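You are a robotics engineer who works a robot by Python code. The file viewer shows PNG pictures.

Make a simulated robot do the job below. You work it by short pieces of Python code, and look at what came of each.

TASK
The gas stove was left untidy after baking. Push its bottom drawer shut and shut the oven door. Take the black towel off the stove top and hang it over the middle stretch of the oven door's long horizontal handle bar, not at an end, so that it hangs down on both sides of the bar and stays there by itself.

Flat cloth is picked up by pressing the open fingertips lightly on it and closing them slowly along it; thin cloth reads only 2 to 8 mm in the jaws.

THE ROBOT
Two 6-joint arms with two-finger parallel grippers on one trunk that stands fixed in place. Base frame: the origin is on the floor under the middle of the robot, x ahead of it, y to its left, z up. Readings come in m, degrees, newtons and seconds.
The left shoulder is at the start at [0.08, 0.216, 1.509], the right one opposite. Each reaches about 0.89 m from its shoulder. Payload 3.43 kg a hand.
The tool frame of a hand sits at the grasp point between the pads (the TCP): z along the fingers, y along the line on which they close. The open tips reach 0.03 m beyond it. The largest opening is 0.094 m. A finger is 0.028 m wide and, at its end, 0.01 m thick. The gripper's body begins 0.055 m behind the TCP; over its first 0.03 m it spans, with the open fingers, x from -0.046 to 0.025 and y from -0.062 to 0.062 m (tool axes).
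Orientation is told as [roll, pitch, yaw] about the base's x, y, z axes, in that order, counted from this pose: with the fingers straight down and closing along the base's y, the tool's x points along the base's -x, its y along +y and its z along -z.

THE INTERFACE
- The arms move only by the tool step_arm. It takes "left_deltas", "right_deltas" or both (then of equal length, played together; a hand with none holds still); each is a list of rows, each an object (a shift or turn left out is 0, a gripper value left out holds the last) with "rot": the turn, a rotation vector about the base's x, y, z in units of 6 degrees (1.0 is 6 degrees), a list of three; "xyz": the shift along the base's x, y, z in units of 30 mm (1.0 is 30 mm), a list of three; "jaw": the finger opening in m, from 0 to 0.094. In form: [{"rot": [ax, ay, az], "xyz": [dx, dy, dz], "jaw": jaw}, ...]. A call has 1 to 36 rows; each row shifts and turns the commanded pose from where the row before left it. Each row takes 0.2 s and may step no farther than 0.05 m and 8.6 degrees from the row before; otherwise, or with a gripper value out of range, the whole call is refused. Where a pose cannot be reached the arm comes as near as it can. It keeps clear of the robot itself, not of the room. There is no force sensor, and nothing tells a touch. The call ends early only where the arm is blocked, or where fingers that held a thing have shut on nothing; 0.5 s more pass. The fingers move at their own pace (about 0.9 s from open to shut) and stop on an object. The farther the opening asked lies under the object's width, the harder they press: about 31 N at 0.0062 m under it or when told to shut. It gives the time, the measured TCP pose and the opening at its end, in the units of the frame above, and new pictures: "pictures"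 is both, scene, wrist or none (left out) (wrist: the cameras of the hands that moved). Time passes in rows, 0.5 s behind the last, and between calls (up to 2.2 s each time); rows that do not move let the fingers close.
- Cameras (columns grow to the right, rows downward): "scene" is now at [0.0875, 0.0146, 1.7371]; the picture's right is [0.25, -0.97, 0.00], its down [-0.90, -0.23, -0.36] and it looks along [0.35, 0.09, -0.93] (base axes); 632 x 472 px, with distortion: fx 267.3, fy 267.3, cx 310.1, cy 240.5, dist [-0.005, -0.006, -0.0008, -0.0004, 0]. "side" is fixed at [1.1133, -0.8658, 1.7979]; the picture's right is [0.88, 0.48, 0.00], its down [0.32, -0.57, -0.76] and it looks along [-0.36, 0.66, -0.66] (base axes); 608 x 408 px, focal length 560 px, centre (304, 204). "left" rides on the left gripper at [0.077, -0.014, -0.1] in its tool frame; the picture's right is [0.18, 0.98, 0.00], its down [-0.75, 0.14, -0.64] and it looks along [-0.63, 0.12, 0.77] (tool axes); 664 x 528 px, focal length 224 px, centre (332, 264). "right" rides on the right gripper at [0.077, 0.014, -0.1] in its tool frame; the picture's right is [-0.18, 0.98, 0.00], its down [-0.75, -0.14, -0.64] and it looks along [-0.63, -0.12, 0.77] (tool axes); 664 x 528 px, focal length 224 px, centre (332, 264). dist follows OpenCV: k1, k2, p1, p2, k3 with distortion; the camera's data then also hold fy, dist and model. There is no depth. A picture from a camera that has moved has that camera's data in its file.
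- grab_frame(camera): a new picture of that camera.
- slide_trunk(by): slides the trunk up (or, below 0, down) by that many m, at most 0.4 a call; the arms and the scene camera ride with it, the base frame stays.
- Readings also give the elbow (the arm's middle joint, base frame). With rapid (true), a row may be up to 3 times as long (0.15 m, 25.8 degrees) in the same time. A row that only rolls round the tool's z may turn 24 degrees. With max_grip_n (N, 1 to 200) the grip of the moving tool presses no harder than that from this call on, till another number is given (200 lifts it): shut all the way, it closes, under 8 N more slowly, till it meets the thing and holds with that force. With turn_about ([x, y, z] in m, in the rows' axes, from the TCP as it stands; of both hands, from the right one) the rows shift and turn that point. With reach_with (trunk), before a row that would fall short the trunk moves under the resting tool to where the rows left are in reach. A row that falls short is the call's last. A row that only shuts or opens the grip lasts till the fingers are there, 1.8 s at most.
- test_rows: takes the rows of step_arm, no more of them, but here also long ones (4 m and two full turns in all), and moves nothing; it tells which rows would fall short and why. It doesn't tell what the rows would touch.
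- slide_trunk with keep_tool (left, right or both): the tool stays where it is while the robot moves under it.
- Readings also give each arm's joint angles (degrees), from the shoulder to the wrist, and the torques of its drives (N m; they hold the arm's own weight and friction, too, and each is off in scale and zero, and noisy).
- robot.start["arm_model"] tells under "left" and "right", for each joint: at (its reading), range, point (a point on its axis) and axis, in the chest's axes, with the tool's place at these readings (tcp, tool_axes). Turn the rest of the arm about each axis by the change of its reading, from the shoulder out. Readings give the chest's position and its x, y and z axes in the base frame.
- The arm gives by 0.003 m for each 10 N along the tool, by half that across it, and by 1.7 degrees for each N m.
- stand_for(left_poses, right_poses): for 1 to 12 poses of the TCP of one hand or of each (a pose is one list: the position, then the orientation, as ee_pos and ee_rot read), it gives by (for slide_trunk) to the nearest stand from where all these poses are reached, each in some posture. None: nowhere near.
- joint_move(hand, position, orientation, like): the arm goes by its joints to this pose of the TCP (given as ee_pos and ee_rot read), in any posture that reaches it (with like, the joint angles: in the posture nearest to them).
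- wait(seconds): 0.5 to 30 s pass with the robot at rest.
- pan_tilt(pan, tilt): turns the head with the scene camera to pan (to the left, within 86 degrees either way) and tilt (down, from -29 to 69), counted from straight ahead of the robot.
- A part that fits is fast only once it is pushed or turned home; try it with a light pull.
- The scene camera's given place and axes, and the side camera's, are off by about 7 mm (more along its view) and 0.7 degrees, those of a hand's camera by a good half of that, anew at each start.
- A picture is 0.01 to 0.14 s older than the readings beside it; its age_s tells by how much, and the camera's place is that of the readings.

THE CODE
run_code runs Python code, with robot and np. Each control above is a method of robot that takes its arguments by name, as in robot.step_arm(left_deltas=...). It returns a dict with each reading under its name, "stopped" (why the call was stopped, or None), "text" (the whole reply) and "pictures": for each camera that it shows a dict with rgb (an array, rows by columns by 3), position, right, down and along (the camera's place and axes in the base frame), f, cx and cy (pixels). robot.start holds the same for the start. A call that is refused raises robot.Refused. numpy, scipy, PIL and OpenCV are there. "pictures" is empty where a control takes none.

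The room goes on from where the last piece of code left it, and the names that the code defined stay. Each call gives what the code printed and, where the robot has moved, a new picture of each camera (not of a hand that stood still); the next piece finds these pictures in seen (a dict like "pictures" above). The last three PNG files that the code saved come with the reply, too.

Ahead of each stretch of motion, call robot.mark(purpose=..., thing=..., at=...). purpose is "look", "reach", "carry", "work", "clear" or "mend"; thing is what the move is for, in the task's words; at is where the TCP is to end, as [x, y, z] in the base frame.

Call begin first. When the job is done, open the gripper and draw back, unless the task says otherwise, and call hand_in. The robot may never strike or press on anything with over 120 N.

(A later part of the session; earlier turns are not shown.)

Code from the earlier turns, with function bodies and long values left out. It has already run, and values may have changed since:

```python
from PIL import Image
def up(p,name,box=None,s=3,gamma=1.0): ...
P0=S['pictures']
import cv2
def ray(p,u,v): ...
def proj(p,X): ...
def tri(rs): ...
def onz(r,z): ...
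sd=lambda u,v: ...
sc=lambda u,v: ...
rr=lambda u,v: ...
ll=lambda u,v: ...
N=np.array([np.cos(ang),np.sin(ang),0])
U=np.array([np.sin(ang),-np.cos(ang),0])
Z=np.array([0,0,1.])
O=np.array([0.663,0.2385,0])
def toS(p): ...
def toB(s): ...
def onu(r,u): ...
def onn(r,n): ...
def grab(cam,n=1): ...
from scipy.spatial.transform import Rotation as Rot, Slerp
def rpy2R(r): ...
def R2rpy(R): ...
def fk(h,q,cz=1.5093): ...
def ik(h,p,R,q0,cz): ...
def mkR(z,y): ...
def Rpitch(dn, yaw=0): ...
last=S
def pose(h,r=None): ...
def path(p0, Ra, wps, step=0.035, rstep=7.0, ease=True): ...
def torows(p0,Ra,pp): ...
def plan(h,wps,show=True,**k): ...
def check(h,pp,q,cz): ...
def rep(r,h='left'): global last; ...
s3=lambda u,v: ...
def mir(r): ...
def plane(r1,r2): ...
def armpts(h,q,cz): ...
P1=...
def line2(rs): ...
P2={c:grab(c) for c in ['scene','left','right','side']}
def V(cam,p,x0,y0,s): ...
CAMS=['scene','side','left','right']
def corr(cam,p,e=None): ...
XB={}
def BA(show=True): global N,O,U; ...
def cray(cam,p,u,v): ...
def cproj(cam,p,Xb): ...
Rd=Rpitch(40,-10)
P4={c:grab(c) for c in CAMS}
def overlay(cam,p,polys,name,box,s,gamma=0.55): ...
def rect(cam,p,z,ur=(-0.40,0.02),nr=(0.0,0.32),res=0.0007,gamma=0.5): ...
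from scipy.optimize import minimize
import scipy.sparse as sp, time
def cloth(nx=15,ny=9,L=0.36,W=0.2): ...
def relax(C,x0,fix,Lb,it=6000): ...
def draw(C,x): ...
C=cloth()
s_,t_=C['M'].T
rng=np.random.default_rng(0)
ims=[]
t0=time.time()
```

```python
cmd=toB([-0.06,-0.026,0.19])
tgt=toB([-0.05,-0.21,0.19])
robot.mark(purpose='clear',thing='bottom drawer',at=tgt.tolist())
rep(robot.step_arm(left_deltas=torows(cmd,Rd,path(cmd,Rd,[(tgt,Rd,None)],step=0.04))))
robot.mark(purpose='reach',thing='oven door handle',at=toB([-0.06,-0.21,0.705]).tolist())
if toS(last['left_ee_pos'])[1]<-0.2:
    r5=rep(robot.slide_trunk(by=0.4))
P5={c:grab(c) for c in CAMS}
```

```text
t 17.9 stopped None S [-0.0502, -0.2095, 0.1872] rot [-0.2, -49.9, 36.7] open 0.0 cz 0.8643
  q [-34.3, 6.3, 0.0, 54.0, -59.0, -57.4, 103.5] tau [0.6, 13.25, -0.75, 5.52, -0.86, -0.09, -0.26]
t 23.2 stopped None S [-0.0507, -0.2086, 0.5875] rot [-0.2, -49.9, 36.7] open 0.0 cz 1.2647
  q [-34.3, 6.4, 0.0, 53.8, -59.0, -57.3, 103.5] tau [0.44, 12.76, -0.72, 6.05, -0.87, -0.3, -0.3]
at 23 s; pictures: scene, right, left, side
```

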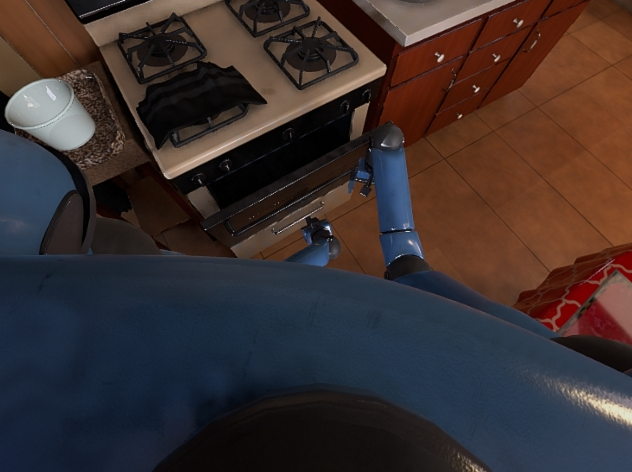

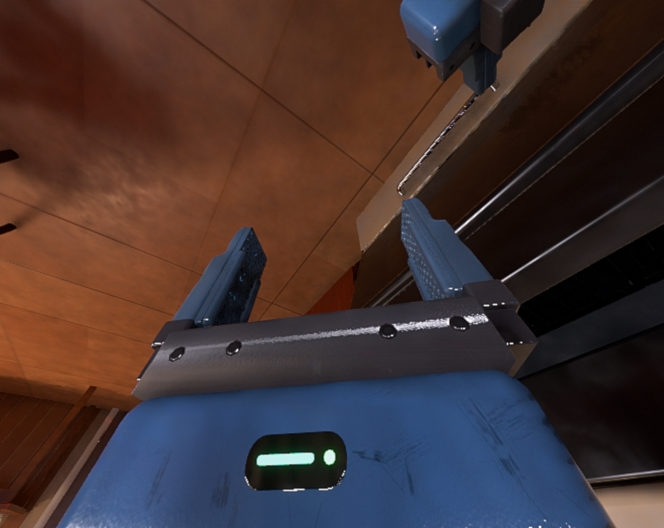

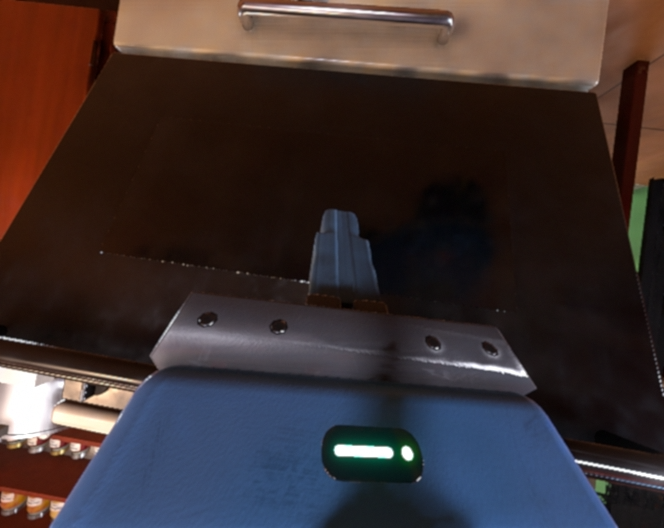

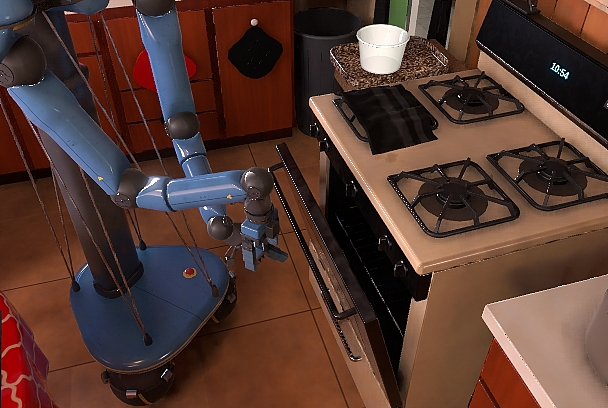

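```python
Rh=Rpitch(5,-15);hinge=np.array([0.015,0.30]);b0=np.array([-0.157,0.703])-hinge
def bar(a):
    a=np.radians(a);return hinge+np.array([b0[0]*np.cos(a)+b0[1]*np.sin(a),-b0[0]*np.sin(a)+b0[1]*np.cos(a)])
def tcp_on(a): return toB([-0.05,*bar(a)])-0.0125*N-0.03*Rh[:,2]+0.001*Z
mid=Slerp([0,1],Rot.from_matrix([Rd,Rh]))(0.6).as_matrix()
pa=path(*pose('left'),[(toB([-0.055,-0.228,0.665]),mid,None),(tcp_on(-2.0),Rh,None)],step=0.03)
pb=[(tcp_on(a),Rh,None) for a in [-1,0.2,1.7,3.5,5.4,7.3,9.1,10.7,12,13,13.8,14.4,14.8,15.1]]
check('left',pa+pb,last['left_joint angles'],last['chest position'][2])
rows=torows(*pose('left'),pa+pb);t=robot.test_rows(left_deltas=rows)['text'];print(t)
if 'every row' in t:
    rep(robot.step_arm(left_deltas=rows[:len(pa)]))
    P6={c:grab(c) for c in CAMS}
    overlay('left',P6['left'],[[(u,-0.157,0.703) for u in (-0.2,0,0.2)]],'a.png',(0,100,664,400),2)
```

```text
[-0.051 -0.214  0.6  ] [-36.   5.   0.  57. -61. -60. 105.] 0.0 elb [-0.342 -0.408  0.907] wr [-0.082 -0.375  0.724]
[-0.053 -0.222  0.623] [-39.   3.   0.  61. -66. -64. 107.] 0.0 elb [-0.355 -0.413  0.904] wr [-0.088 -0.394  0.73 ]
[-0.054 -0.227  0.644] [-42.   1.   0.  63. -71. -67. 109.] 0.0 elb [-0.364 -0.416  0.903] wr [-0.094 -0.407  0.733]
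[-0.055 -0.228  0.663] [-43.   0.   0.  64. -77. -70. 111.] 0.0 elb [-0.369 -0.417  0.903] wr [-0.099 -0.416  0.732]
[-0.056 -0.225  0.68 ] [-44.  -0.   0.  64. -83. -72. 114.] 0.0 elb [-0.371 -0.417  0.902] wr [-0.103 -0.419  0.728]
[-0.057 -0.218  0.694] [-43.  -0.   0.  63. -90. -73. 117.] 0.0 elb [-0.372 -0.417  0.902] wr [-0.108 -0.414  0.722]
[-0.058 -0.212  0.7  ] [-42.  -0.   0.  62. -93. -73. 118.] 0.0 elb [-0.372 -0.416  0.902] wr [-0.111 -0.41   0.718]
[-0.058 -0.205  0.704] [-41.  -0.   0.  63. -94. -72. 118.] 0.0 elb [-0.374 -0.415  0.902] wr [-0.111 -0.403  0.721]
[-0.058 -0.197  0.707] [-39.  -1.   0.  64. -94. -71. 117.] 0.0 elb [-0.376 -0.414  0.902] wr [-0.111 -0.394  0.725]
[-0.058 -0.186  0.712] [-37.  -1.   0.  65. -95. -69. 116.] 0.0 elb [-0.378 -0.413  0.902] wr [-0.111 -0.384  0.729]
[-0.058 -0.173  0.716] [-35.  -1.   0.  66. -96. -66. 115.] 0.0 elb [-0.38  -0.412  0.902] wr [-0.111 -0.371  0.734]
[-0.058 -0.16   0.721] [-32.  -1.   0.  67. -96. -64. 114.] 0.0 elb [-0.38  -0.411  0.902] wr [-0.111 -0.357  0.739]
[-0.058 -0.146  0.725] [-29.  -1.   0.  68. -97. -61. 114.] 0.0 elb [-0.38  -0.41   0.902] wr [-0.111 -0.343  0.743]
[-0.058 -0.132  0.729] [-27.  -1.   0.  69. -98. -59. 113.] 0.0 elb [-0.379 -0.408  0.902] wr [-0.111 -0.33   0.747]
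[-0.058 -0.121  0.732] [-25.  -1.   0.  69. -98. -57. 113.] 0.0 elb [-0.377 -0.407  0.902] wr [-0.111 -0.318  0.749]
[-0.058 -0.111  0.734] [-23.  -0.   0.  69. -99. -56. 113.] 0.0 elb [-0.375 -0.405  0.902] wr [-0.111 -0.308  0.751]
[-0.058 -0.103  0.735] [-22.  -0.   0.  69. -99. -54. 113.] 0.0 elb [-0.374 -0.403  0.902] wr [-0.111 -0.301  0.753]
[-0.058 -0.097  0.736] [ -21.    0.    0.   69. -100.  -53.  113.] 0.0 elb [-0.372 -0.402  0.903] wr [-0.111 -0.295  0.754]
[-0.058 -0.093  0.737] [ -20.    0.    0.   69. -100.  -53.  113.] 0.0 elb [-0.371 -0.401  0.903] wr [-0.111 -0.29   0.755]
[-0.058 -0.09   0.737] [ -20.    1.    0.   68. -100.  -52.  113.] 0.0 elb [-0.37  -0.4    0.903] wr [-0.111 -0.287  0.755]
[-0.058 -0.087  0.738] [ -19.    1.    0.   68. -100.  -52.  113.] 0.0 elb [-0.37  -0.4    0.903] wr [-0.111 -0.285  0.755]
every row is in reach
t 24.9 stopped None S [-0.055, -0.2136, 0.6987] rot [-0.5, -85.1, 32.1] open 0.0 cz 1.2648
  q [-42.1, 0.3, 0.0, 60.9, -93.6, -73.4, 118.6] tau [0.5, 11.77, -0.91, 5.71, -1.34, -0.72, -0.27]
at 25 s; pictures: scene, left, side, a.png
```

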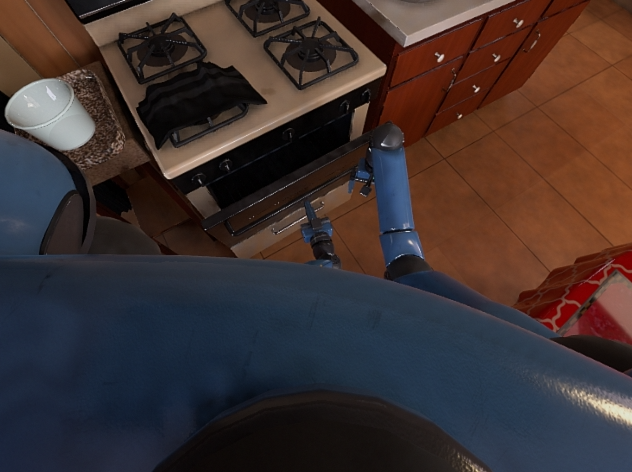

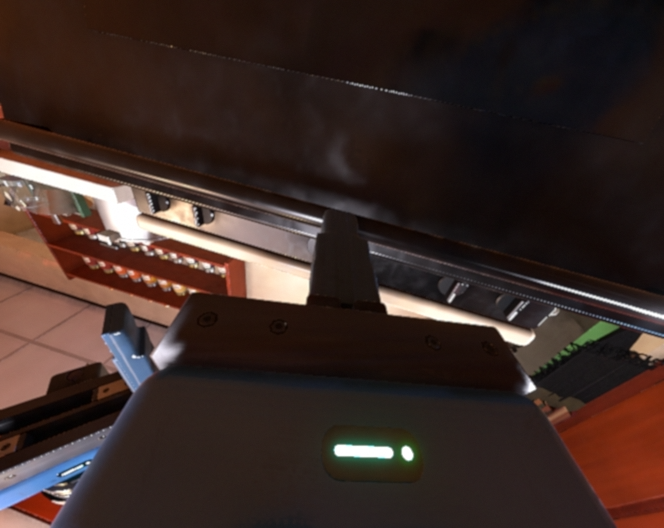

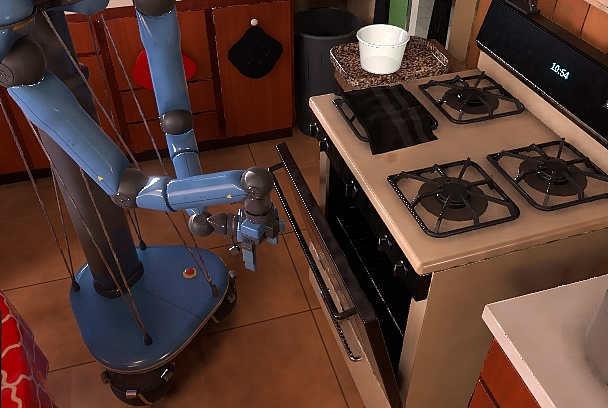

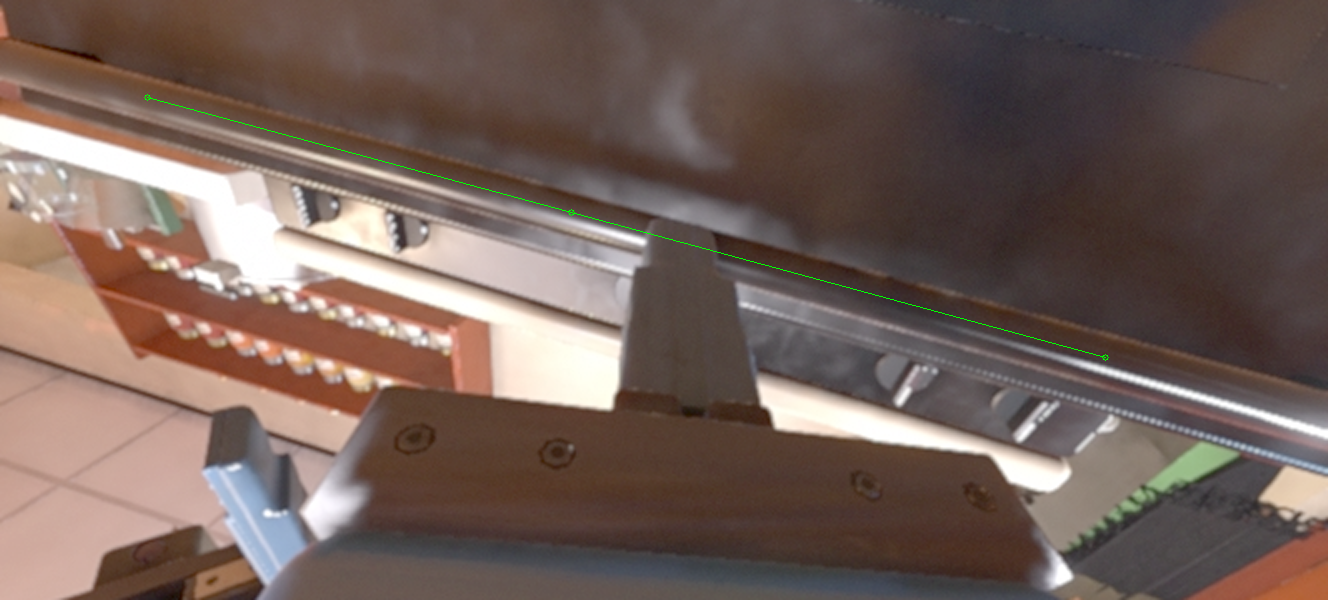

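```python
robot.mark(purpose='work',thing='oven door',at=pb[-1][0].tolist())
r7=rep(robot.step_arm(left_deltas=torows(*pose('left'),pb)))
print(toS(pb[-1][0]))
P7={c:grab(c) for c in CAMS}
up(P7['side'],'a.png',(300,160,450,340),7,0.55)
```

```text
t 27.9 stopped None S [-0.059, -0.0914, 0.7407] rot [0.4, -85.3, 31.3] open 0.0 cz 1.265
  q [-19.7, 0.3, 0.0, 69.3, -100.2, -52.2, 112.2] tau [2.64, 13.94, -0.66, 6.03, -0.58, -0.56, -0.26]
[-0.058 -0.087  0.738]
at 28 s; pictures: scene, left, side, a.png
```

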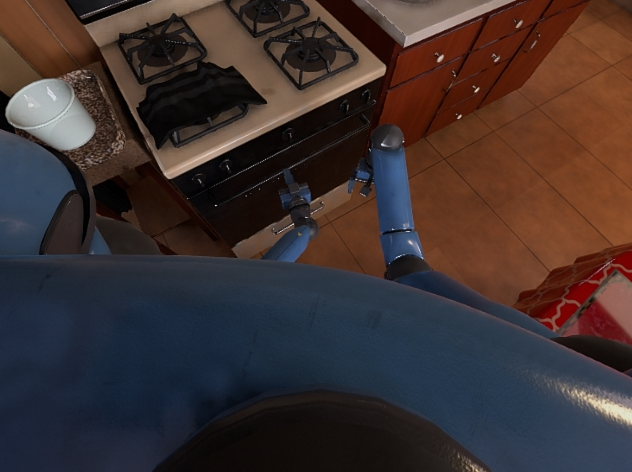

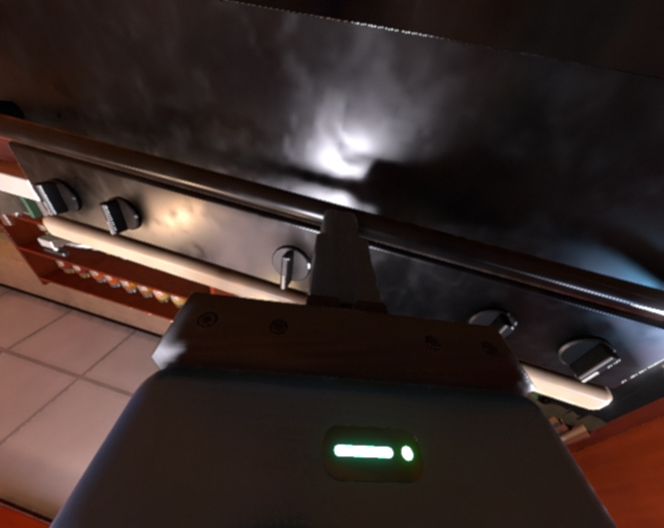

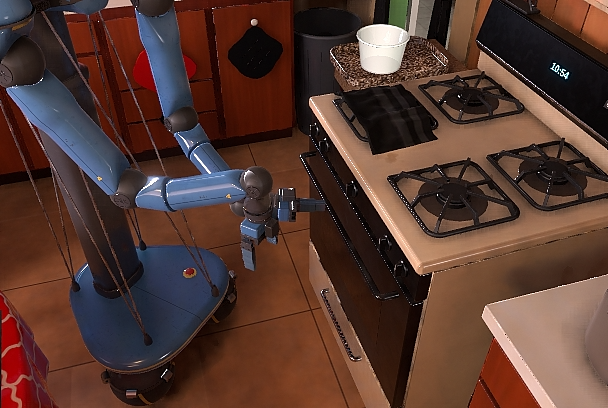

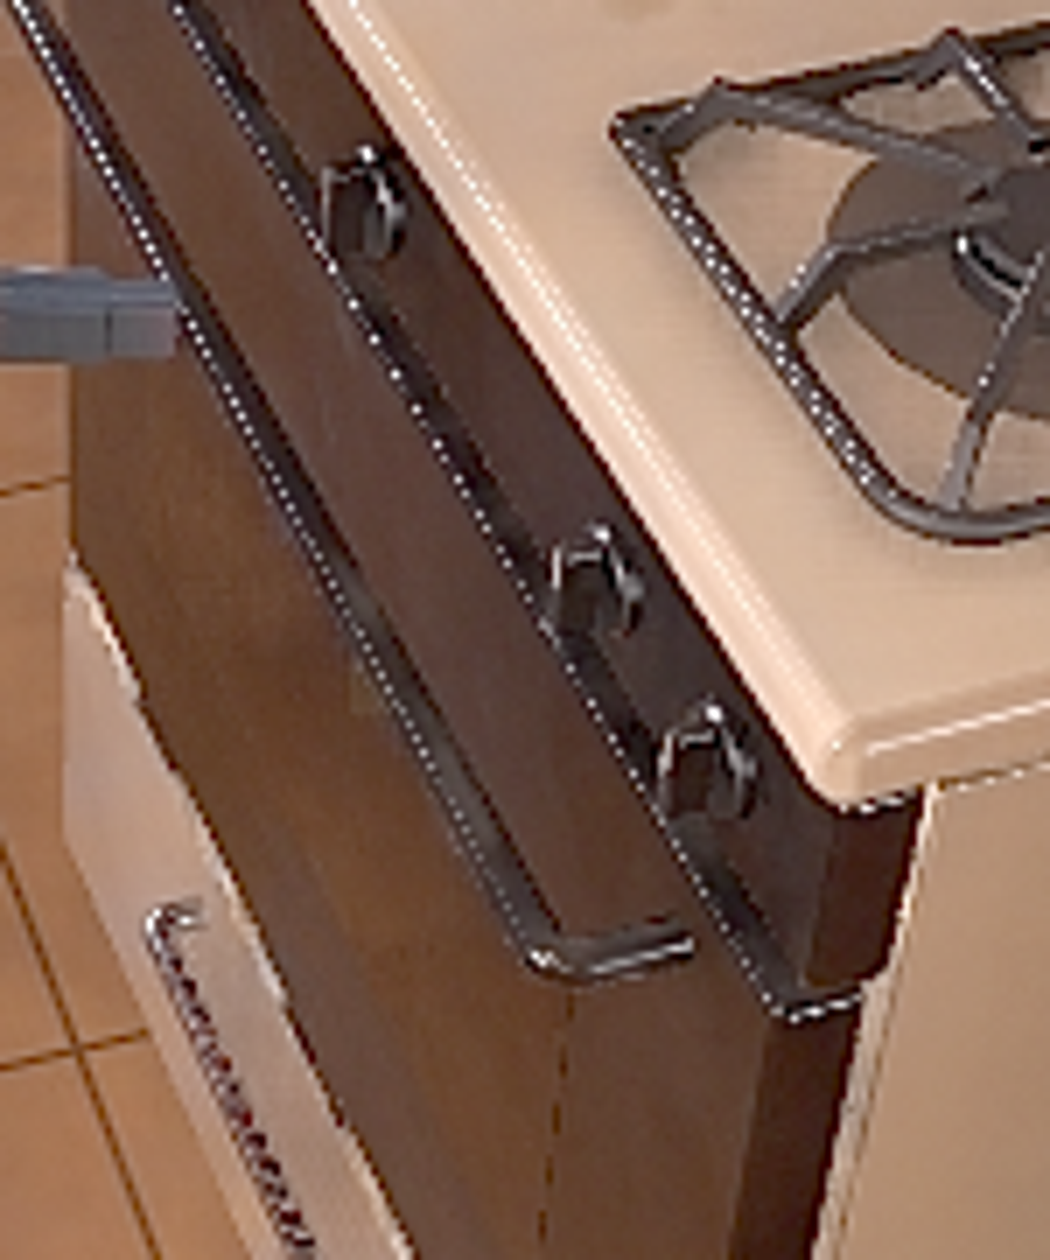

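```python
def tip2tcp(s,R,low=False):
    # s: place of the middle of the finger ends; low: s[2] is the height of their lowest corner
    p=toB(s)-0.03*R[:,2]
    if low: p=p+Z*0.014*abs(R[2,0])
    return p
Rg=Rpitch(70);sl=Slerp([0,1],Rot.from_matrix([Rh,Rg]))
wps=[(toB([-0.07,-0.122,0.80]),sl(0.12).as_matrix(),None),(toB([-0.075,-0.095,0.945]),sl(0.42).as_matrix(),None),(toB([-0.06,0.03,1.005]),sl(0.72).as_matrix(),None),(tip2tcp([-0.052,0.17,0.945],Rg,True),Rg,None)]
pp=path(pb[-1][0],Rh,wps,step=0.036)
q=check('left',pp,last['left_joint angles'],1.265)
print('drag end');q=check('left',[(tip2tcp([0.004,0.172,0.906],Rg,True),Rg,0)],q,1.265)
for dn in (78,75):
    Rp=Rpitch(dn);print('pinch');q=check('left',[(tip2tcp([-0.028,0.172,0.906],Rp,True),Rp,0)],q,1.265)
def Rhang(dn,sgn=-1): return mkR(N*np.cos(np.radians(dn))-Z*np.sin(np.radians(dn)),-sgn*(N*np.sin(np.radians(dn))+Z*np.cos(np.radians(dn))))
for cz in (1.265,1.45):
  for dn in (10,30,50):
    print(cz,dn);check('left',[(tip2tcp(s,Rhang(dn)),Rhang(dn),0) for s in [(-0.12,0.14,1.2),(-0.08,-0.03,1.2),(-0.08,-0.02,1.05),(-0.05,-0.04,0.86),(-0.02,-0.15,0.76),(0,-0.12,0.66)]],q,cz)
rows=torows(pb[-1][0],Rh,pp);print(robot.test_rows(left_deltas=rows)['text'])
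```

```text
[-0.062 -0.1    0.752] [-21.  -2.   0.  76. -94. -53. 106.] 0.0 elb [-0.386 -0.408  0.902] wr [-0.113 -0.296  0.777]
[-0.069 -0.118  0.782] [-24.  -6.   0.  88. -82. -56.  93.] 0.0 elb [-0.409 -0.417  0.901] wr [-0.117 -0.314  0.82 ]
[-0.07  -0.122  0.815] [-24.  -7.   0.  98. -72. -59.  81.] 0.0 elb [-0.415 -0.419  0.901] wr [-0.115 -0.315  0.867]
[-0.071 -0.118  0.853] [-23.  -6.   0. 107. -62. -64.  69.] 0.0 elb [-0.411 -0.418  0.901] wr [-0.112 -0.307  0.921]
[-0.072 -0.112  0.891] [-21.  -4.   0. 114. -54. -70.  58.] 0.0 elb [-0.398 -0.413  0.901] wr [-0.11  -0.295  0.975]
[-0.074 -0.103  0.925] [-19.  -0.   0. 119. -47. -78.  49.] 0.0 elb [-0.376 -0.402  0.903] wr [-0.107 -0.279  1.024]
[-0.075 -0.092  0.95 ] [-16.   4.   0. 122. -42. -85.  43.] 0.0 elb [-0.352 -0.388  0.906] wr [-0.105 -0.26   1.063]
[-0.073 -0.068  0.971] [-12.  10.   0. 121. -37. -92.  37.] 0.0 elb [-0.322 -0.364  0.915] wr [-0.098 -0.227  1.099]
[-0.068 -0.034  0.99 ] [ -7.  18.   0. 117. -32. -97.  33.] 0.0 elb [-0.291 -0.33   0.931] wr [-0.089 -0.182  1.13 ]
[-0.063  0.004  1.002] [  -2.   25.    0.  111.  -27. -101.   31.] 0.0 elb [-0.267 -0.294  0.953] wr [-0.08  -0.131  1.155]
[-0.059  0.039  1.005] [   1.   31.    0.  103.  -23. -103.   31.] 0.0 elb [-0.252 -0.262  0.975] wr [-0.072 -0.083  1.169]
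[-0.057  0.073  1.003] [   5.   37.    0.   94.  -19. -103.   31.] 0.0 elb [-0.243 -0.233  0.998] wr [-0.065 -0.036  1.177]
[-0.054  0.107  0.997] [   8.   43.    0.   83.  -16. -102.   31.] 0.0 elb [-0.236 -0.204  1.025] wr [-0.06   0.013  1.18 ]
[-0.053  0.142  0.986] [ 10.  49.   0.  69. -13. -99.  32.] 0.0 elb [-0.231 -0.176  1.058] wr [-0.054  0.064  1.176]
[-0.052  0.16   0.978] [ 12.  53.   0.  60. -11. -97.  32.] 0.0 elb [-0.228 -0.161  1.079] wr [-0.052  0.09   1.171]
drag end
[0.004 0.162 0.939] [  8.  61.   0.  37. -13. -83.  39.] 0.0 elb [-0.197 -0.157  1.122] wr [0.004 0.092 1.132]
pinch
[-0.028  0.166  0.938] [ 12.  63.   0.  34.  -7. -87.  35.] 0.0 elb [-0.212 -0.138  1.136] wr [-0.028  0.123  1.139]
pinch
[-0.028  0.164  0.939] [ 11.  60.   0.  41.  -9. -88.  35.] 0.0 elb [-0.214 -0.148  1.115] wr [-0.028  0.111  1.137]
1.265 10
[-0.12   0.11   1.205] [  5.  35.   0. 114. -42. -76. -69.] 0.0 elb [-0.251 -0.239  0.989] wr [-0.12  -0.091  1.241]
[-0.08  -0.06   1.205] [-18.  28.   0. 129. -63. -90. -69.] 0.0 elb [-0.224 -0.329  0.963] wr [-0.08  -0.261  1.241]
[-0.08  -0.05   1.055] [-17.  10.   0. 120. -65. -77. -45.] 0.0 elb [-0.318 -0.372  0.915] wr [-0.08  -0.251  1.091]
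[-0.05  -0.07   0.865] [-21.   5.   0.  91. -77. -69. -10.] 0.0 elb [-0.346 -0.392  0.907] wr [-0.05  -0.271  0.901]
[-0.02  -0.18   0.765] [-38.   8.   0.  68. -81. -83.  13.] 0.0 elb [-0.318 -0.409  0.912] wr [-0.02  -0.381  0.801]
[-0.    -0.15   0.665] [-34.  30.   0.  12. -90. -74.  46.] 0.0111 elb [-0.196 -0.382  0.971] wr [-0.009 -0.351  0.713]
1.265 30
[-0.12   0.114  1.215] [   7.   47.    0.  108.  -34. -100.  -74.] 0.0 elb [-0.225 -0.192  1.044] wr [-0.12  -0.063  1.318]
[-0.08  -0.056  1.215] [ -14.   41.    0.  125.  -55. -113.  -77.] 0.0 elb [-0.175 -0.287  1.017] wr [-0.08  -0.233  1.318]
[-0.08  -0.046  1.065] [-13.  20.   0. 123. -49. -98. -58.] 0.0 elb [-0.271 -0.336  0.937] wr [-0.08  -0.224  1.168]
[-0.05  -0.066  0.875] [-18.   8.   0. 101. -53. -79. -30.] 0.0 elb [-0.331 -0.38   0.911] wr [-0.05  -0.244  0.978]
[-0.02  -0.176  0.775] [-34.   6.   0.  85. -60. -83.  -6.] 0.0 elb [-0.334 -0.405  0.909] wr [-0.02  -0.354  0.878]
[-0.    -0.146  0.675] [-30.  16.   0.  53. -65. -69.  13.] 0.0 elb [-0.275 -0.386  0.927] wr [ 0.    -0.324  0.778]
1.265 50
[-0.12   0.121  1.223] [  11.   57.    0.   97.  -26. -115.  -74.] 0.0109 elb [-0.218 -0.152  1.102] wr [-0.118 -0.013  1.371]
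[-0.08  -0.049  1.223] [ -11.   44.    0.  121.  -50. -115.  -75.] 0.0591 elb [-0.174 -0.27   1.029] wr [-0.071 -0.205  1.324]
[-0.08  -0.039  1.073] [  -7.   30.    0.  119.  -36. -115.  -62.] 0.0093 elb [-0.238 -0.291  0.968] wr [-0.081 -0.175  1.221]
[-0.05  -0.059  0.883] [-11.  14.   0. 104. -33. -93. -42.] 0.0 elb [-0.302 -0.35   0.923] wr [-0.05  -0.191  1.04 ]
[-0.02  -0.169  0.783] [-27.   8.   0.  94. -38. -89. -20.] 0.0 elb [-0.325 -0.392  0.911] wr [-0.02  -0.301  0.94 ]
[-0.    -0.139  0.683] [-24.  14.   0.  67. -40. -71. -10.] 0.0 elb [-0.291 -0.375  0.923] wr [ 0.    -0.271  0.84 ]
1.45 10
[-0.12   0.11   1.205] [  5.  17.   0. 103. -52. -56. -46.] 0.0 elb [-0.315 -0.311  1.114] wr [-0.12  -0.091  1.241]
[-0.08  -0.06   1.205] [-18.   7.   0. 117. -67. -75. -39.] 0.0 elb [-0.337 -0.383  1.095] wr [-0.08  -0.261  1.241]
[-0.08  -0.05   1.055] [-17.   2.   0.  95. -76. -65. -13.] 0.0 elb [-0.365 -0.395  1.089] wr [-0.08  -0.251  1.091]
[-0.05  -0.07   0.865] [-21.  19.   0.  34. -95. -66.  36.] 0.0 elb [-0.266 -0.359  1.12 ] wr [-0.05  -0.271  0.901]
[-0.02  -0.18   0.765] [-37.  25.   0.  12. -88. -68.  51.] 0.0524 elb [-0.222 -0.395  1.138] wr [-0.059 -0.375  0.864]
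[-0.    -0.15   0.665] [-29.  23.   0.  12. -92. -51.  52.] 0.1269 elb [-0.236 -0.374  1.132] wr [-0.085 -0.335  0.853]
1.45 30
[-0.12   0.114  1.215] [  7.  26.   0. 105. -34. -79. -61.] 0.0 elb [-0.288 -0.269  1.14 ] wr [-0.12  -0.063  1.318]
[-0.08  -0.056  1.215] [-14.  15.   0. 122. -49. -94. -53.] 0.0 elb [-0.293 -0.352  1.111] wr [-0.08  -0.234  1.318]
[-0.08  -0.046  1.065] [-13.   5.   0. 105. -50. -76. -34.] 0.0 elb [-0.348 -0.381  1.093] wr [-0.08  -0.224  1.168]
[-0.05  -0.066  0.875] [-18.  11.   0.  63. -64. -60.   2.] 0.0 elb [-0.315 -0.372  1.101] wr [-0.05  -0.244  0.978]
[-0.02  -0.176  0.775] [-34.  29.   0.  12. -75. -60.  43.] 0.008 elb [-0.205 -0.382  1.15 ] wr [-0.027 -0.352  0.886]
[-0.    -0.146  0.675] [-26.  26.   0.  12. -80. -43.  43.] 0.0854 elb [-0.225 -0.36   1.14 ] wr [-0.065 -0.31   0.868]
1.45 50
[-0.12   0.121  1.223] [  11.   37.    0.   98.  -22. -100.  -65.] 0.0 elb [-0.265 -0.216  1.182] wr [-0.12  -0.011  1.38 ]
[-0.08  -0.049  1.223] [  -8.   26.    0.  119.  -35. -114.  -59.] 0.0 elb [-0.252 -0.305  1.141] wr [-0.08  -0.181  1.38 ]
[-0.08  -0.039  1.073] [ -7.  13.   0. 107. -31. -93. -46.] 0.0 elb [-0.315 -0.347  1.105] wr [-0.08  -0.171  1.23 ]
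[-0.05  -0.059  0.883] [-11.  12.   0.  74. -36. -66. -23.] 0.0 elb [-0.315 -0.358  1.103] wr [-0.05  -0.191  1.04 ]
[-0.02  -0.169  0.783] [-27.  16.   0.  48. -45. -60.   6.] 0.0 elb [-0.278 -0.378  1.112] wr [-0.02  -0.301  0.94 ]
[-0.    -0.139  0.683] [-21.  29.   0.  12. -59. -35.  24.] 0.055 elb [-0.216 -0.338  1.151] wr [-0.048 -0.269  0.888]
every row is in reach
at 28 s; pictures: scene, side
```

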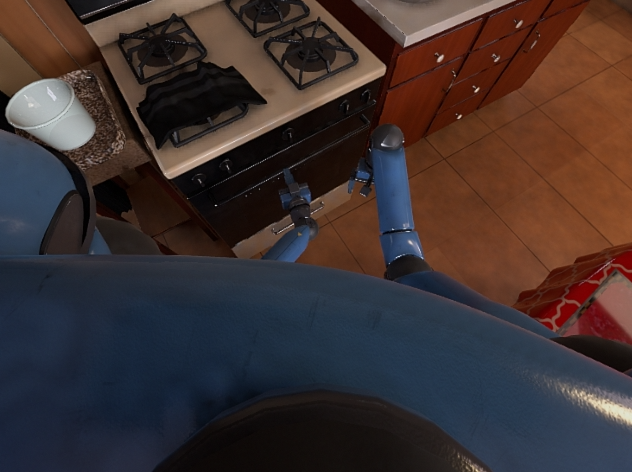

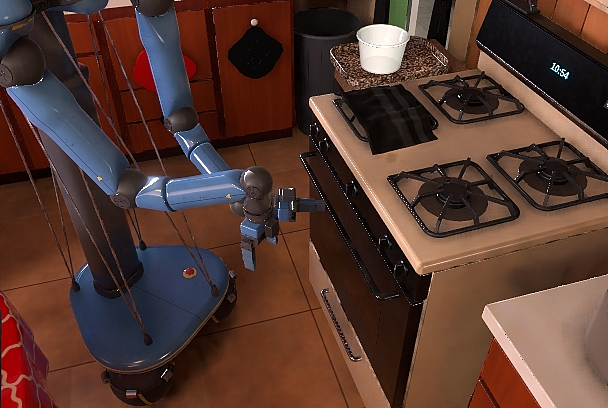

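```python
robot.mark(purpose='reach',thing='black towel',at=tip2tcp([-0.052,0.17,0.906],Rg,True).tolist())
r8=rep(robot.step_arm(left_deltas=rows))
print(toS(pp[-1][0]),R2rpy(Rg))
P8={c:grab(c) for c in CAMS}
overlay('left',P8['left'],[[toS(XB['towFR']),toS(XB['towBR'])],[toS(XB['stain'])],[(-0.062,0.157,0.909),(-0.042,0.157,0.909),(-0.042,0.183,0.909),(-0.062,0.183,0.909),(-0.062,0.157,0.909)],[(-0.083,0.09,0.913),(-0.083,0.27,0.913)]],'a.png',(100,0,664,330),2)
```

```text
t 31.4 stopped None S [-0.0536, 0.1596, 0.981] rot [0.2, -19.9, 46.9] open 0.0 cz 1.2654
  q [11.7, 53.5, 0.0, 60.2, -11.4, -97.1, 32.0] tau [0.14, 28.41, -0.79, 7.03, -0.47, 0.6, -0.3]
[-0.052  0.16   0.978] [  0.   -20.    46.64]
at 31 s; pictures: scene, left, side, a.png
```

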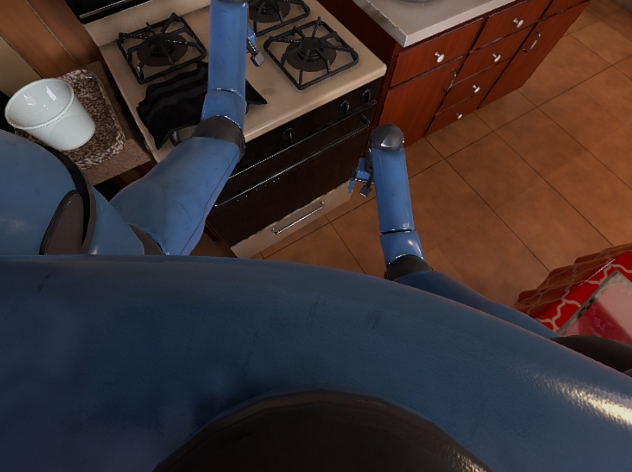

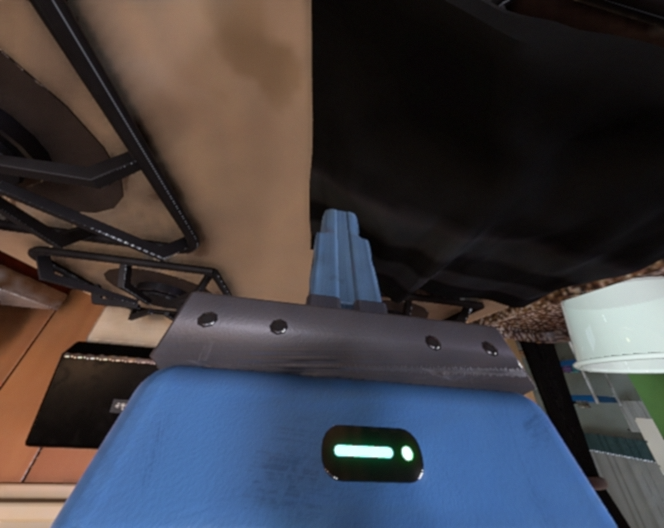

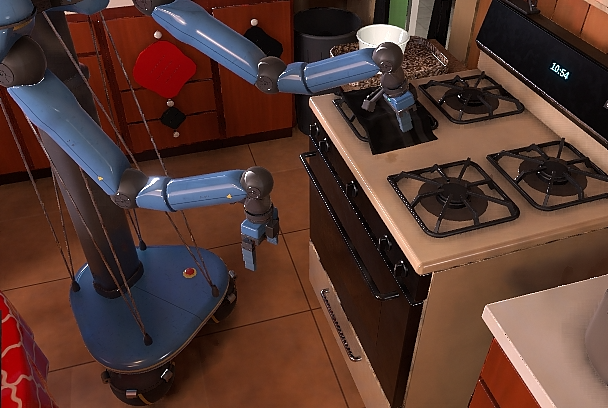

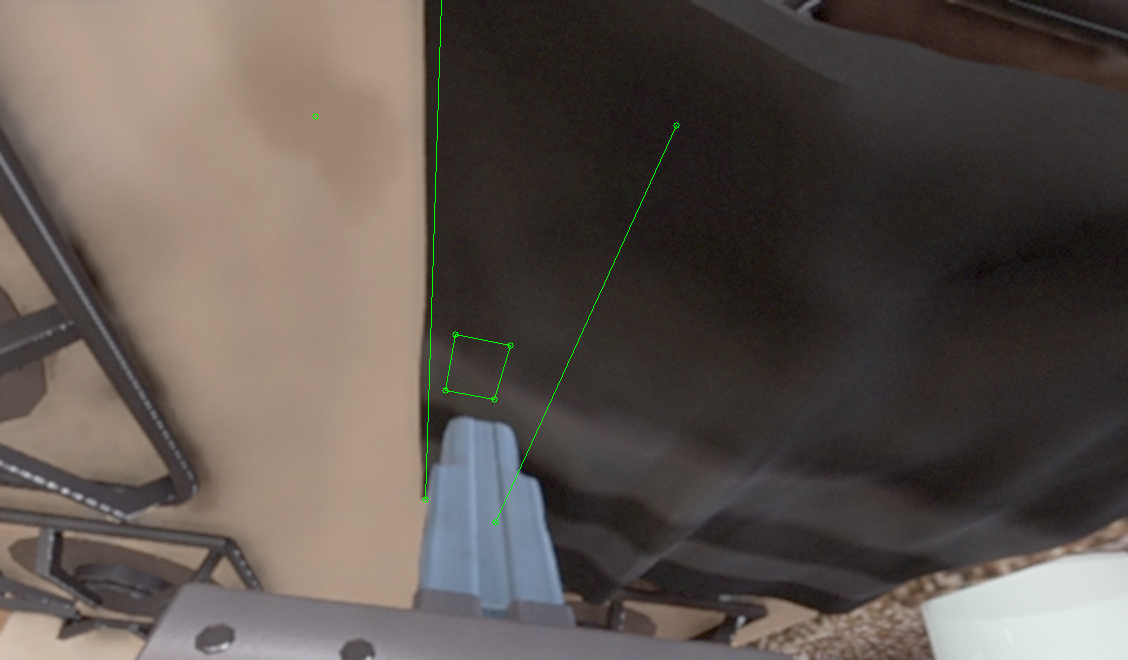

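```python
def tips(r=None,h='left'):
    p,R=pose(h,r);t=p+0.03*R[:,2];return toS(t).round(4).tolist(),round(float(t[2]-0.014*abs(R[2,0])),4)
def go(pp,**k):
    r=rep(robot.step_arm(left_deltas=torows(*pose('left'),pp),**k));print('  tips',tips(),'cmd',toS(pp[-1][0]).round(4).tolist());return r
pp=[(tip2tcp([-0.051,n,z],Rg,True),Rg,None) for n,z in [(0.173,0.936),(0.176,0.923),(0.177,0.914),(0.177,0.909),(0.177,0.9062)]]
go(pp)
P9={c:grab(c) for c in ['left','side']}
up(P9['left'],'a.png',(180,80,520,330),3,0.5)
```

```text
t 32.6 stopped None S [-0.0515, 0.1676, 0.9403] rot [-0.1, -20.2, 46.4] open 0.0 cz 1.2658
  q [11.9, 52.7, 0.0, 54.3, -11.2, -90.1, 32.7] tau [0.56, 25.36, -0.88, 5.76, -0.21, -0.02, -0.28]
  tips ([-0.0514, 0.178, 0.9121], 0.9073) cmd [-0.051, 0.1667, 0.9392]
at 33 s; pictures: scene, left, side, a.png
```

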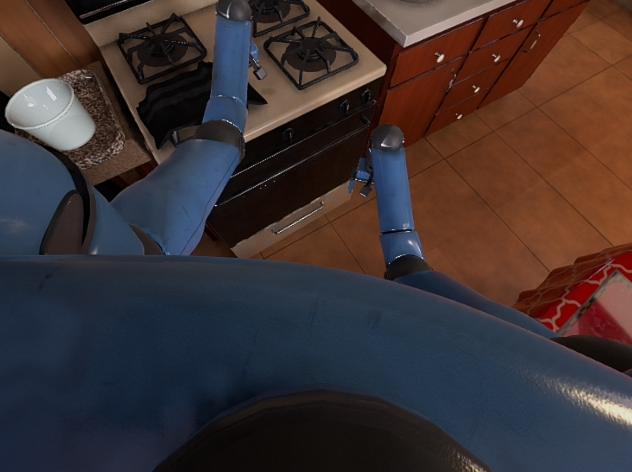

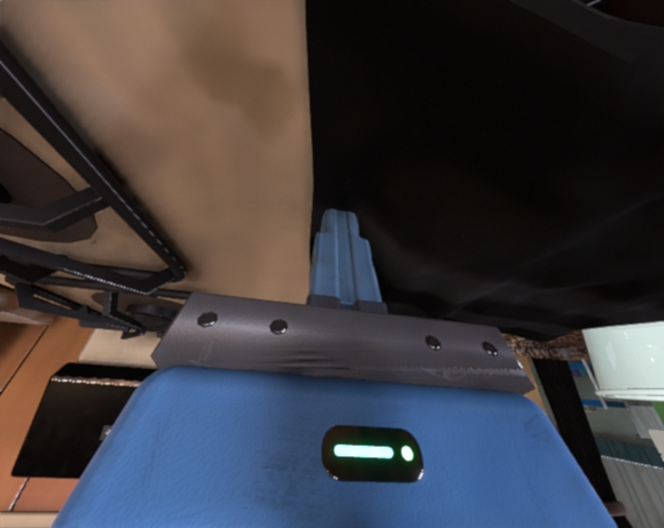

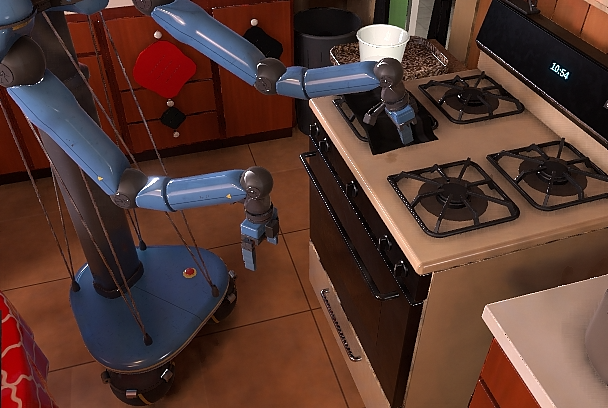

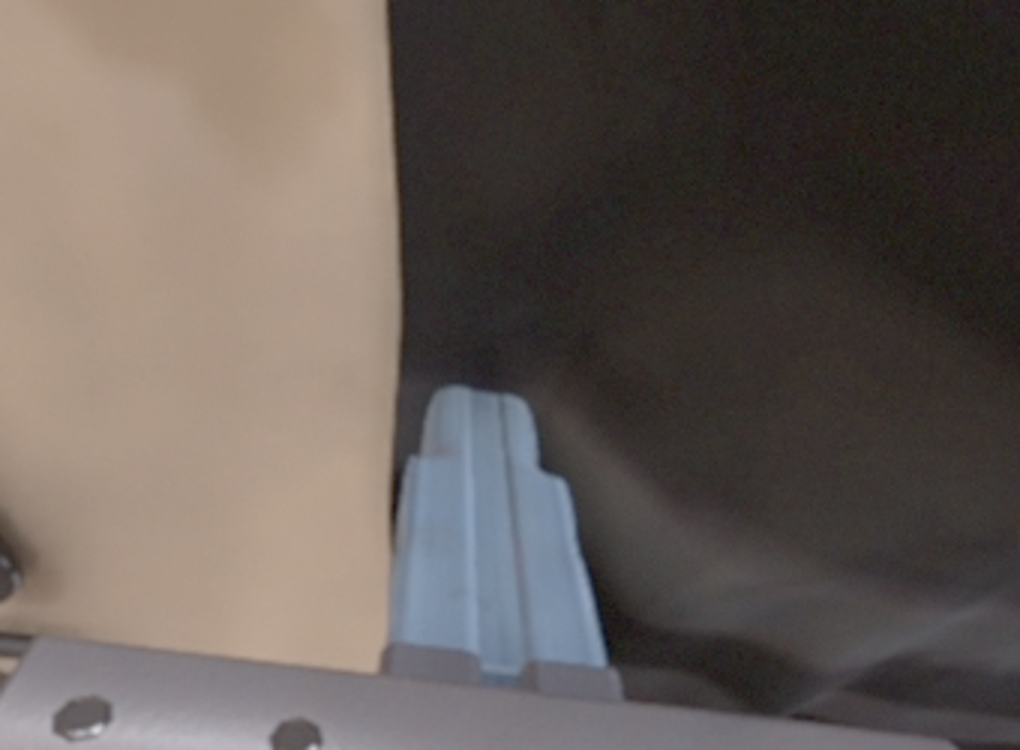

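```python
pp=[(tip2tcp([u,0.177,0.9050],Rg,True),Rg,None) for u in [-0.049,-0.043,-0.034,-0.024,-0.014,-0.005,0.002,0.005]]
robot.mark(purpose='work',thing='black towel',at=pp[-1][0].tolist())
go(pp)
P10={c:grab(c) for c in ['left','side','scene']}
up(P10['left'],'a.png',(180,0,664,360),2,0.5)
up(P10['side'],'b.png',(300,70,460,180),7,0.55)
```

```text
t 34.5 stopped None S [0.004, 0.1665, 0.9398] rot [0.0, -20.3, 46.4] open 0.0 cz 1.2647
  q [7.8, 62.7, 0.0, 33.8, -12.6, -80.7, 38.8] tau [-0.08, 24.64, -0.74, 4.71, 0.21, 0.29, -0.26]
  tips ([0.0041, 0.1769, 0.9117], 0.9068) cmd [0.005, 0.1667, 0.938]
at 35 s; pictures: scene, left, side, a.png, b.png
```

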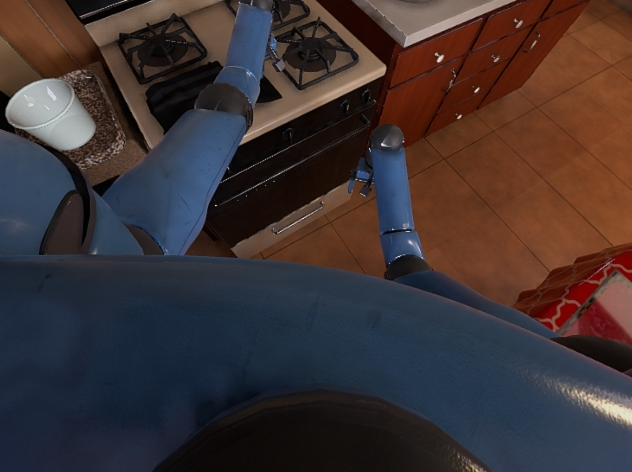

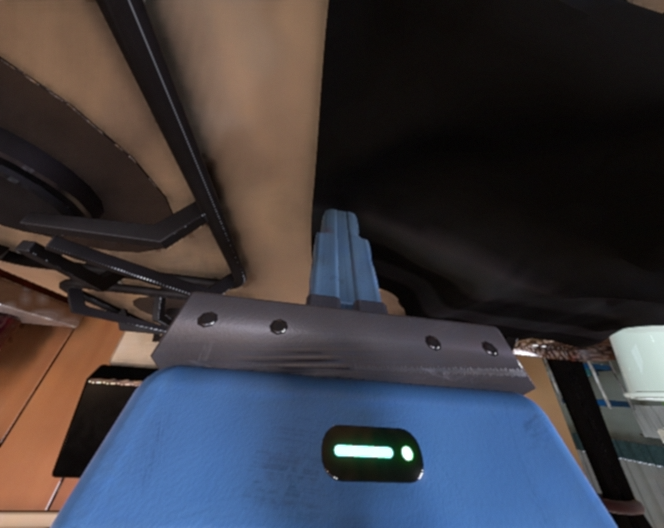

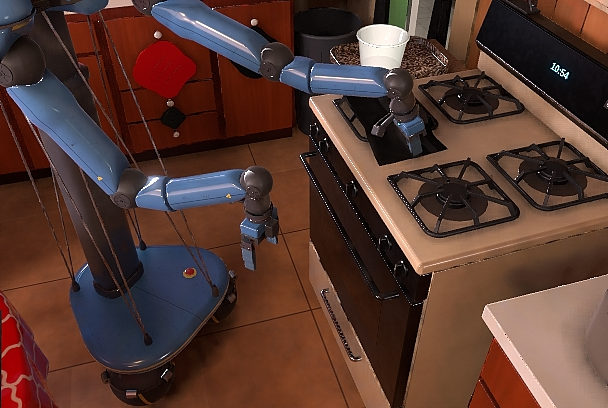

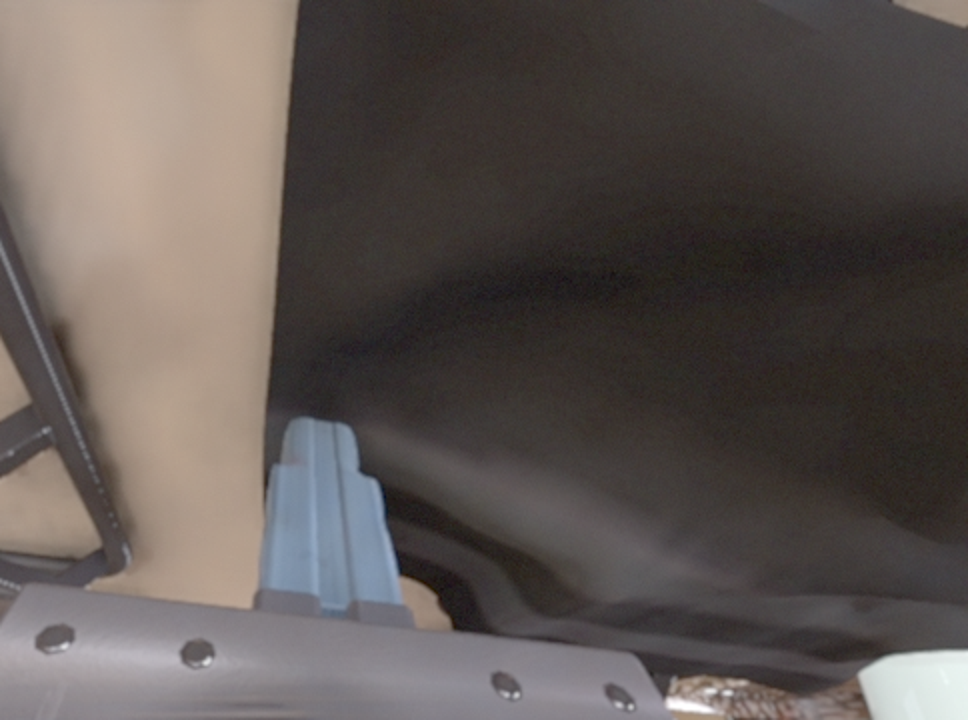

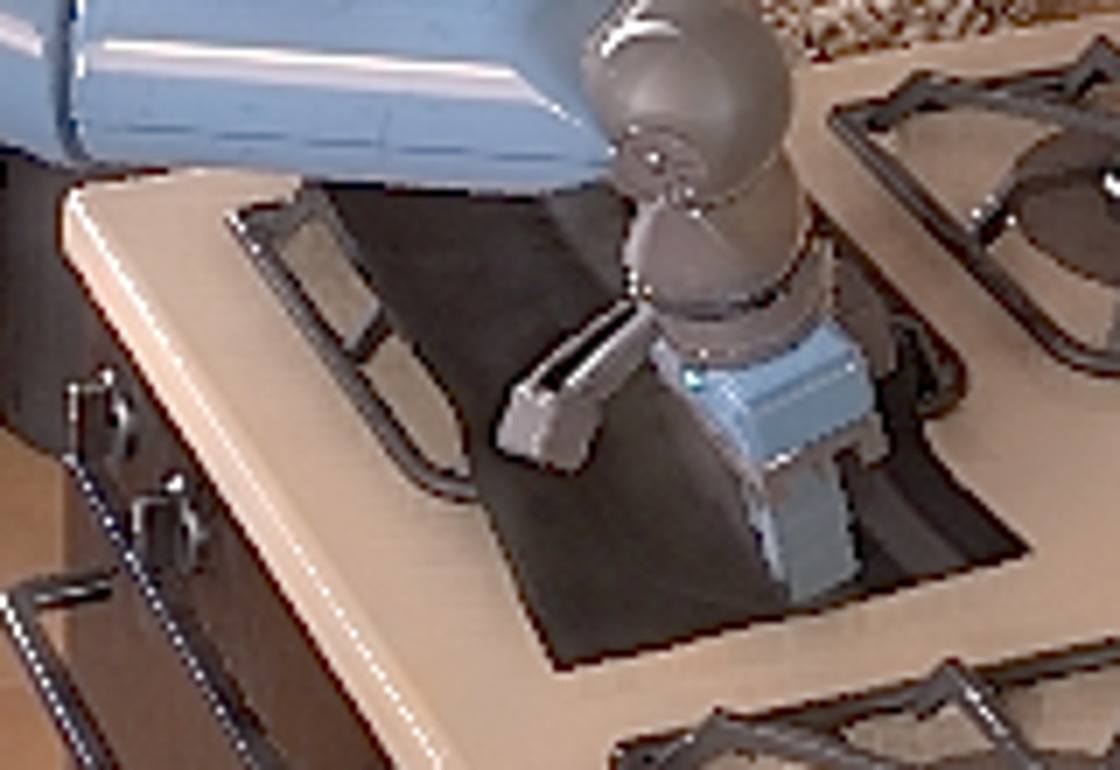

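```python
for uv in [(558,668),(1032,548)]: print(toS(onz(cray('side',P10['side'],300+uv[0]/7,70+uv[1]/7),0.907)))
Rp=Rpitch(79);sl=Slerp([0,1],Rot.from_matrix([Rg,Rp]));Rm=lambda t:sl(t).as_matrix()
seq=[(0.003,0.176,0.918,0.1,None),(-0.006,0.174,0.934,0.3,0.06),(-0.02,0.172,0.941,0.55,0.06),(-0.03,0.171,0.939,0.8,0.06),(-0.032,0.170,0.930,1,0.06),(-0.032,0.170,0.919,1,0.06),(-0.032,0.170,0.911,1,0.06),(-0.032,0.170,0.907,1,0.06),(-0.032,0.170,0.9045,1,0.06)]
pp=[(tip2tcp([u,n,z],Rm(t),True),Rm(t),j) for u,n,z,t,j in seq]
check('left',pp,last['left_joint angles'],1.265)
t=robot.test_rows(left_deltas=torows(*pose('left'),pp))['text'];print(t)
if 'every row' in t:
    robot.mark(purpose='reach',thing='black towel',at=pp[-1][0].tolist())
    go(pp)
    P11={c:grab(c) for c in ['left','side','scene']}
    up(P11['left'],'a.png',(150,50,550,330),3,0.5)
    up(P11['side'],'b.png',(300,70,460,180),7,0.55)
```

```text
[0.023 0.061 0.907]
[0.01  0.269 0.907]
[0.003 0.166 0.951] [  8.  63.   0.  35. -12. -83.  38.] 0.0 elb [-0.196 -0.151  1.135] wr [0.003 0.099 1.145]
[-0.006  0.165  0.967] [  9.  63.   0.  39. -10. -88.  37.] 0.0 elb [-0.201 -0.148  1.134] wr [-0.006  0.104  1.163]
[-0.02   0.164  0.974] [ 10.  62.   0.  42.  -9. -92.  35.] 0.0 elb [-0.208 -0.144  1.13 ] wr [-0.02   0.111  1.172]
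[-0.03   0.164  0.971] [ 11.  63.   0.  41.  -7. -93.  34.] 0.0 elb [-0.213 -0.14   1.131] wr [-0.03   0.119  1.171]
[-0.032  0.164  0.962] [ 12.  64.   0.  38.  -6. -92.  34.] 0.0 elb [-0.214 -0.137  1.137] wr [-0.032  0.125  1.163]
[-0.032  0.164  0.951] [ 12.  63.   0.  36.  -6. -91.  34.] 0.0 elb [-0.214 -0.137  1.136] wr [-0.032  0.125  1.152]
[-0.032  0.164  0.943] [ 12.  63.   0.  35.  -6. -89.  34.] 0.0 elb [-0.214 -0.137  1.135] wr [-0.032  0.125  1.144]
[-0.032  0.164  0.939] [ 12.  63.   0.  34.  -6. -89.  34.] 0.0 elb [-0.214 -0.137  1.135] wr [-0.032  0.125  1.14 ]
[-0.032  0.164  0.937] [ 12.  63.   0.  34.  -6. -88.  34.] 0.0 elb [-0.214 -0.137  1.135] wr [-0.032  0.125  1.138]
every row is in reach
t 36.6 stopped None S [-0.0303, 0.1628, 0.9388] rot [-0.3, -11.0, 46.9] open 0.0605 cz 1.2647
  q [11.8, 63.9, 0.0, 32.6, -6.0, -87.5, 34.8] tau [0.71, 22.42, -0.74, 3.02, -0.14, 0.25, -0.24]
  tips ([-0.0302, 0.1685, 0.9094], 0.9067) cmd [-0.032, 0.1643, 0.9366]
at 37 s; pictures: scene, left, side, a.png, b.png
```

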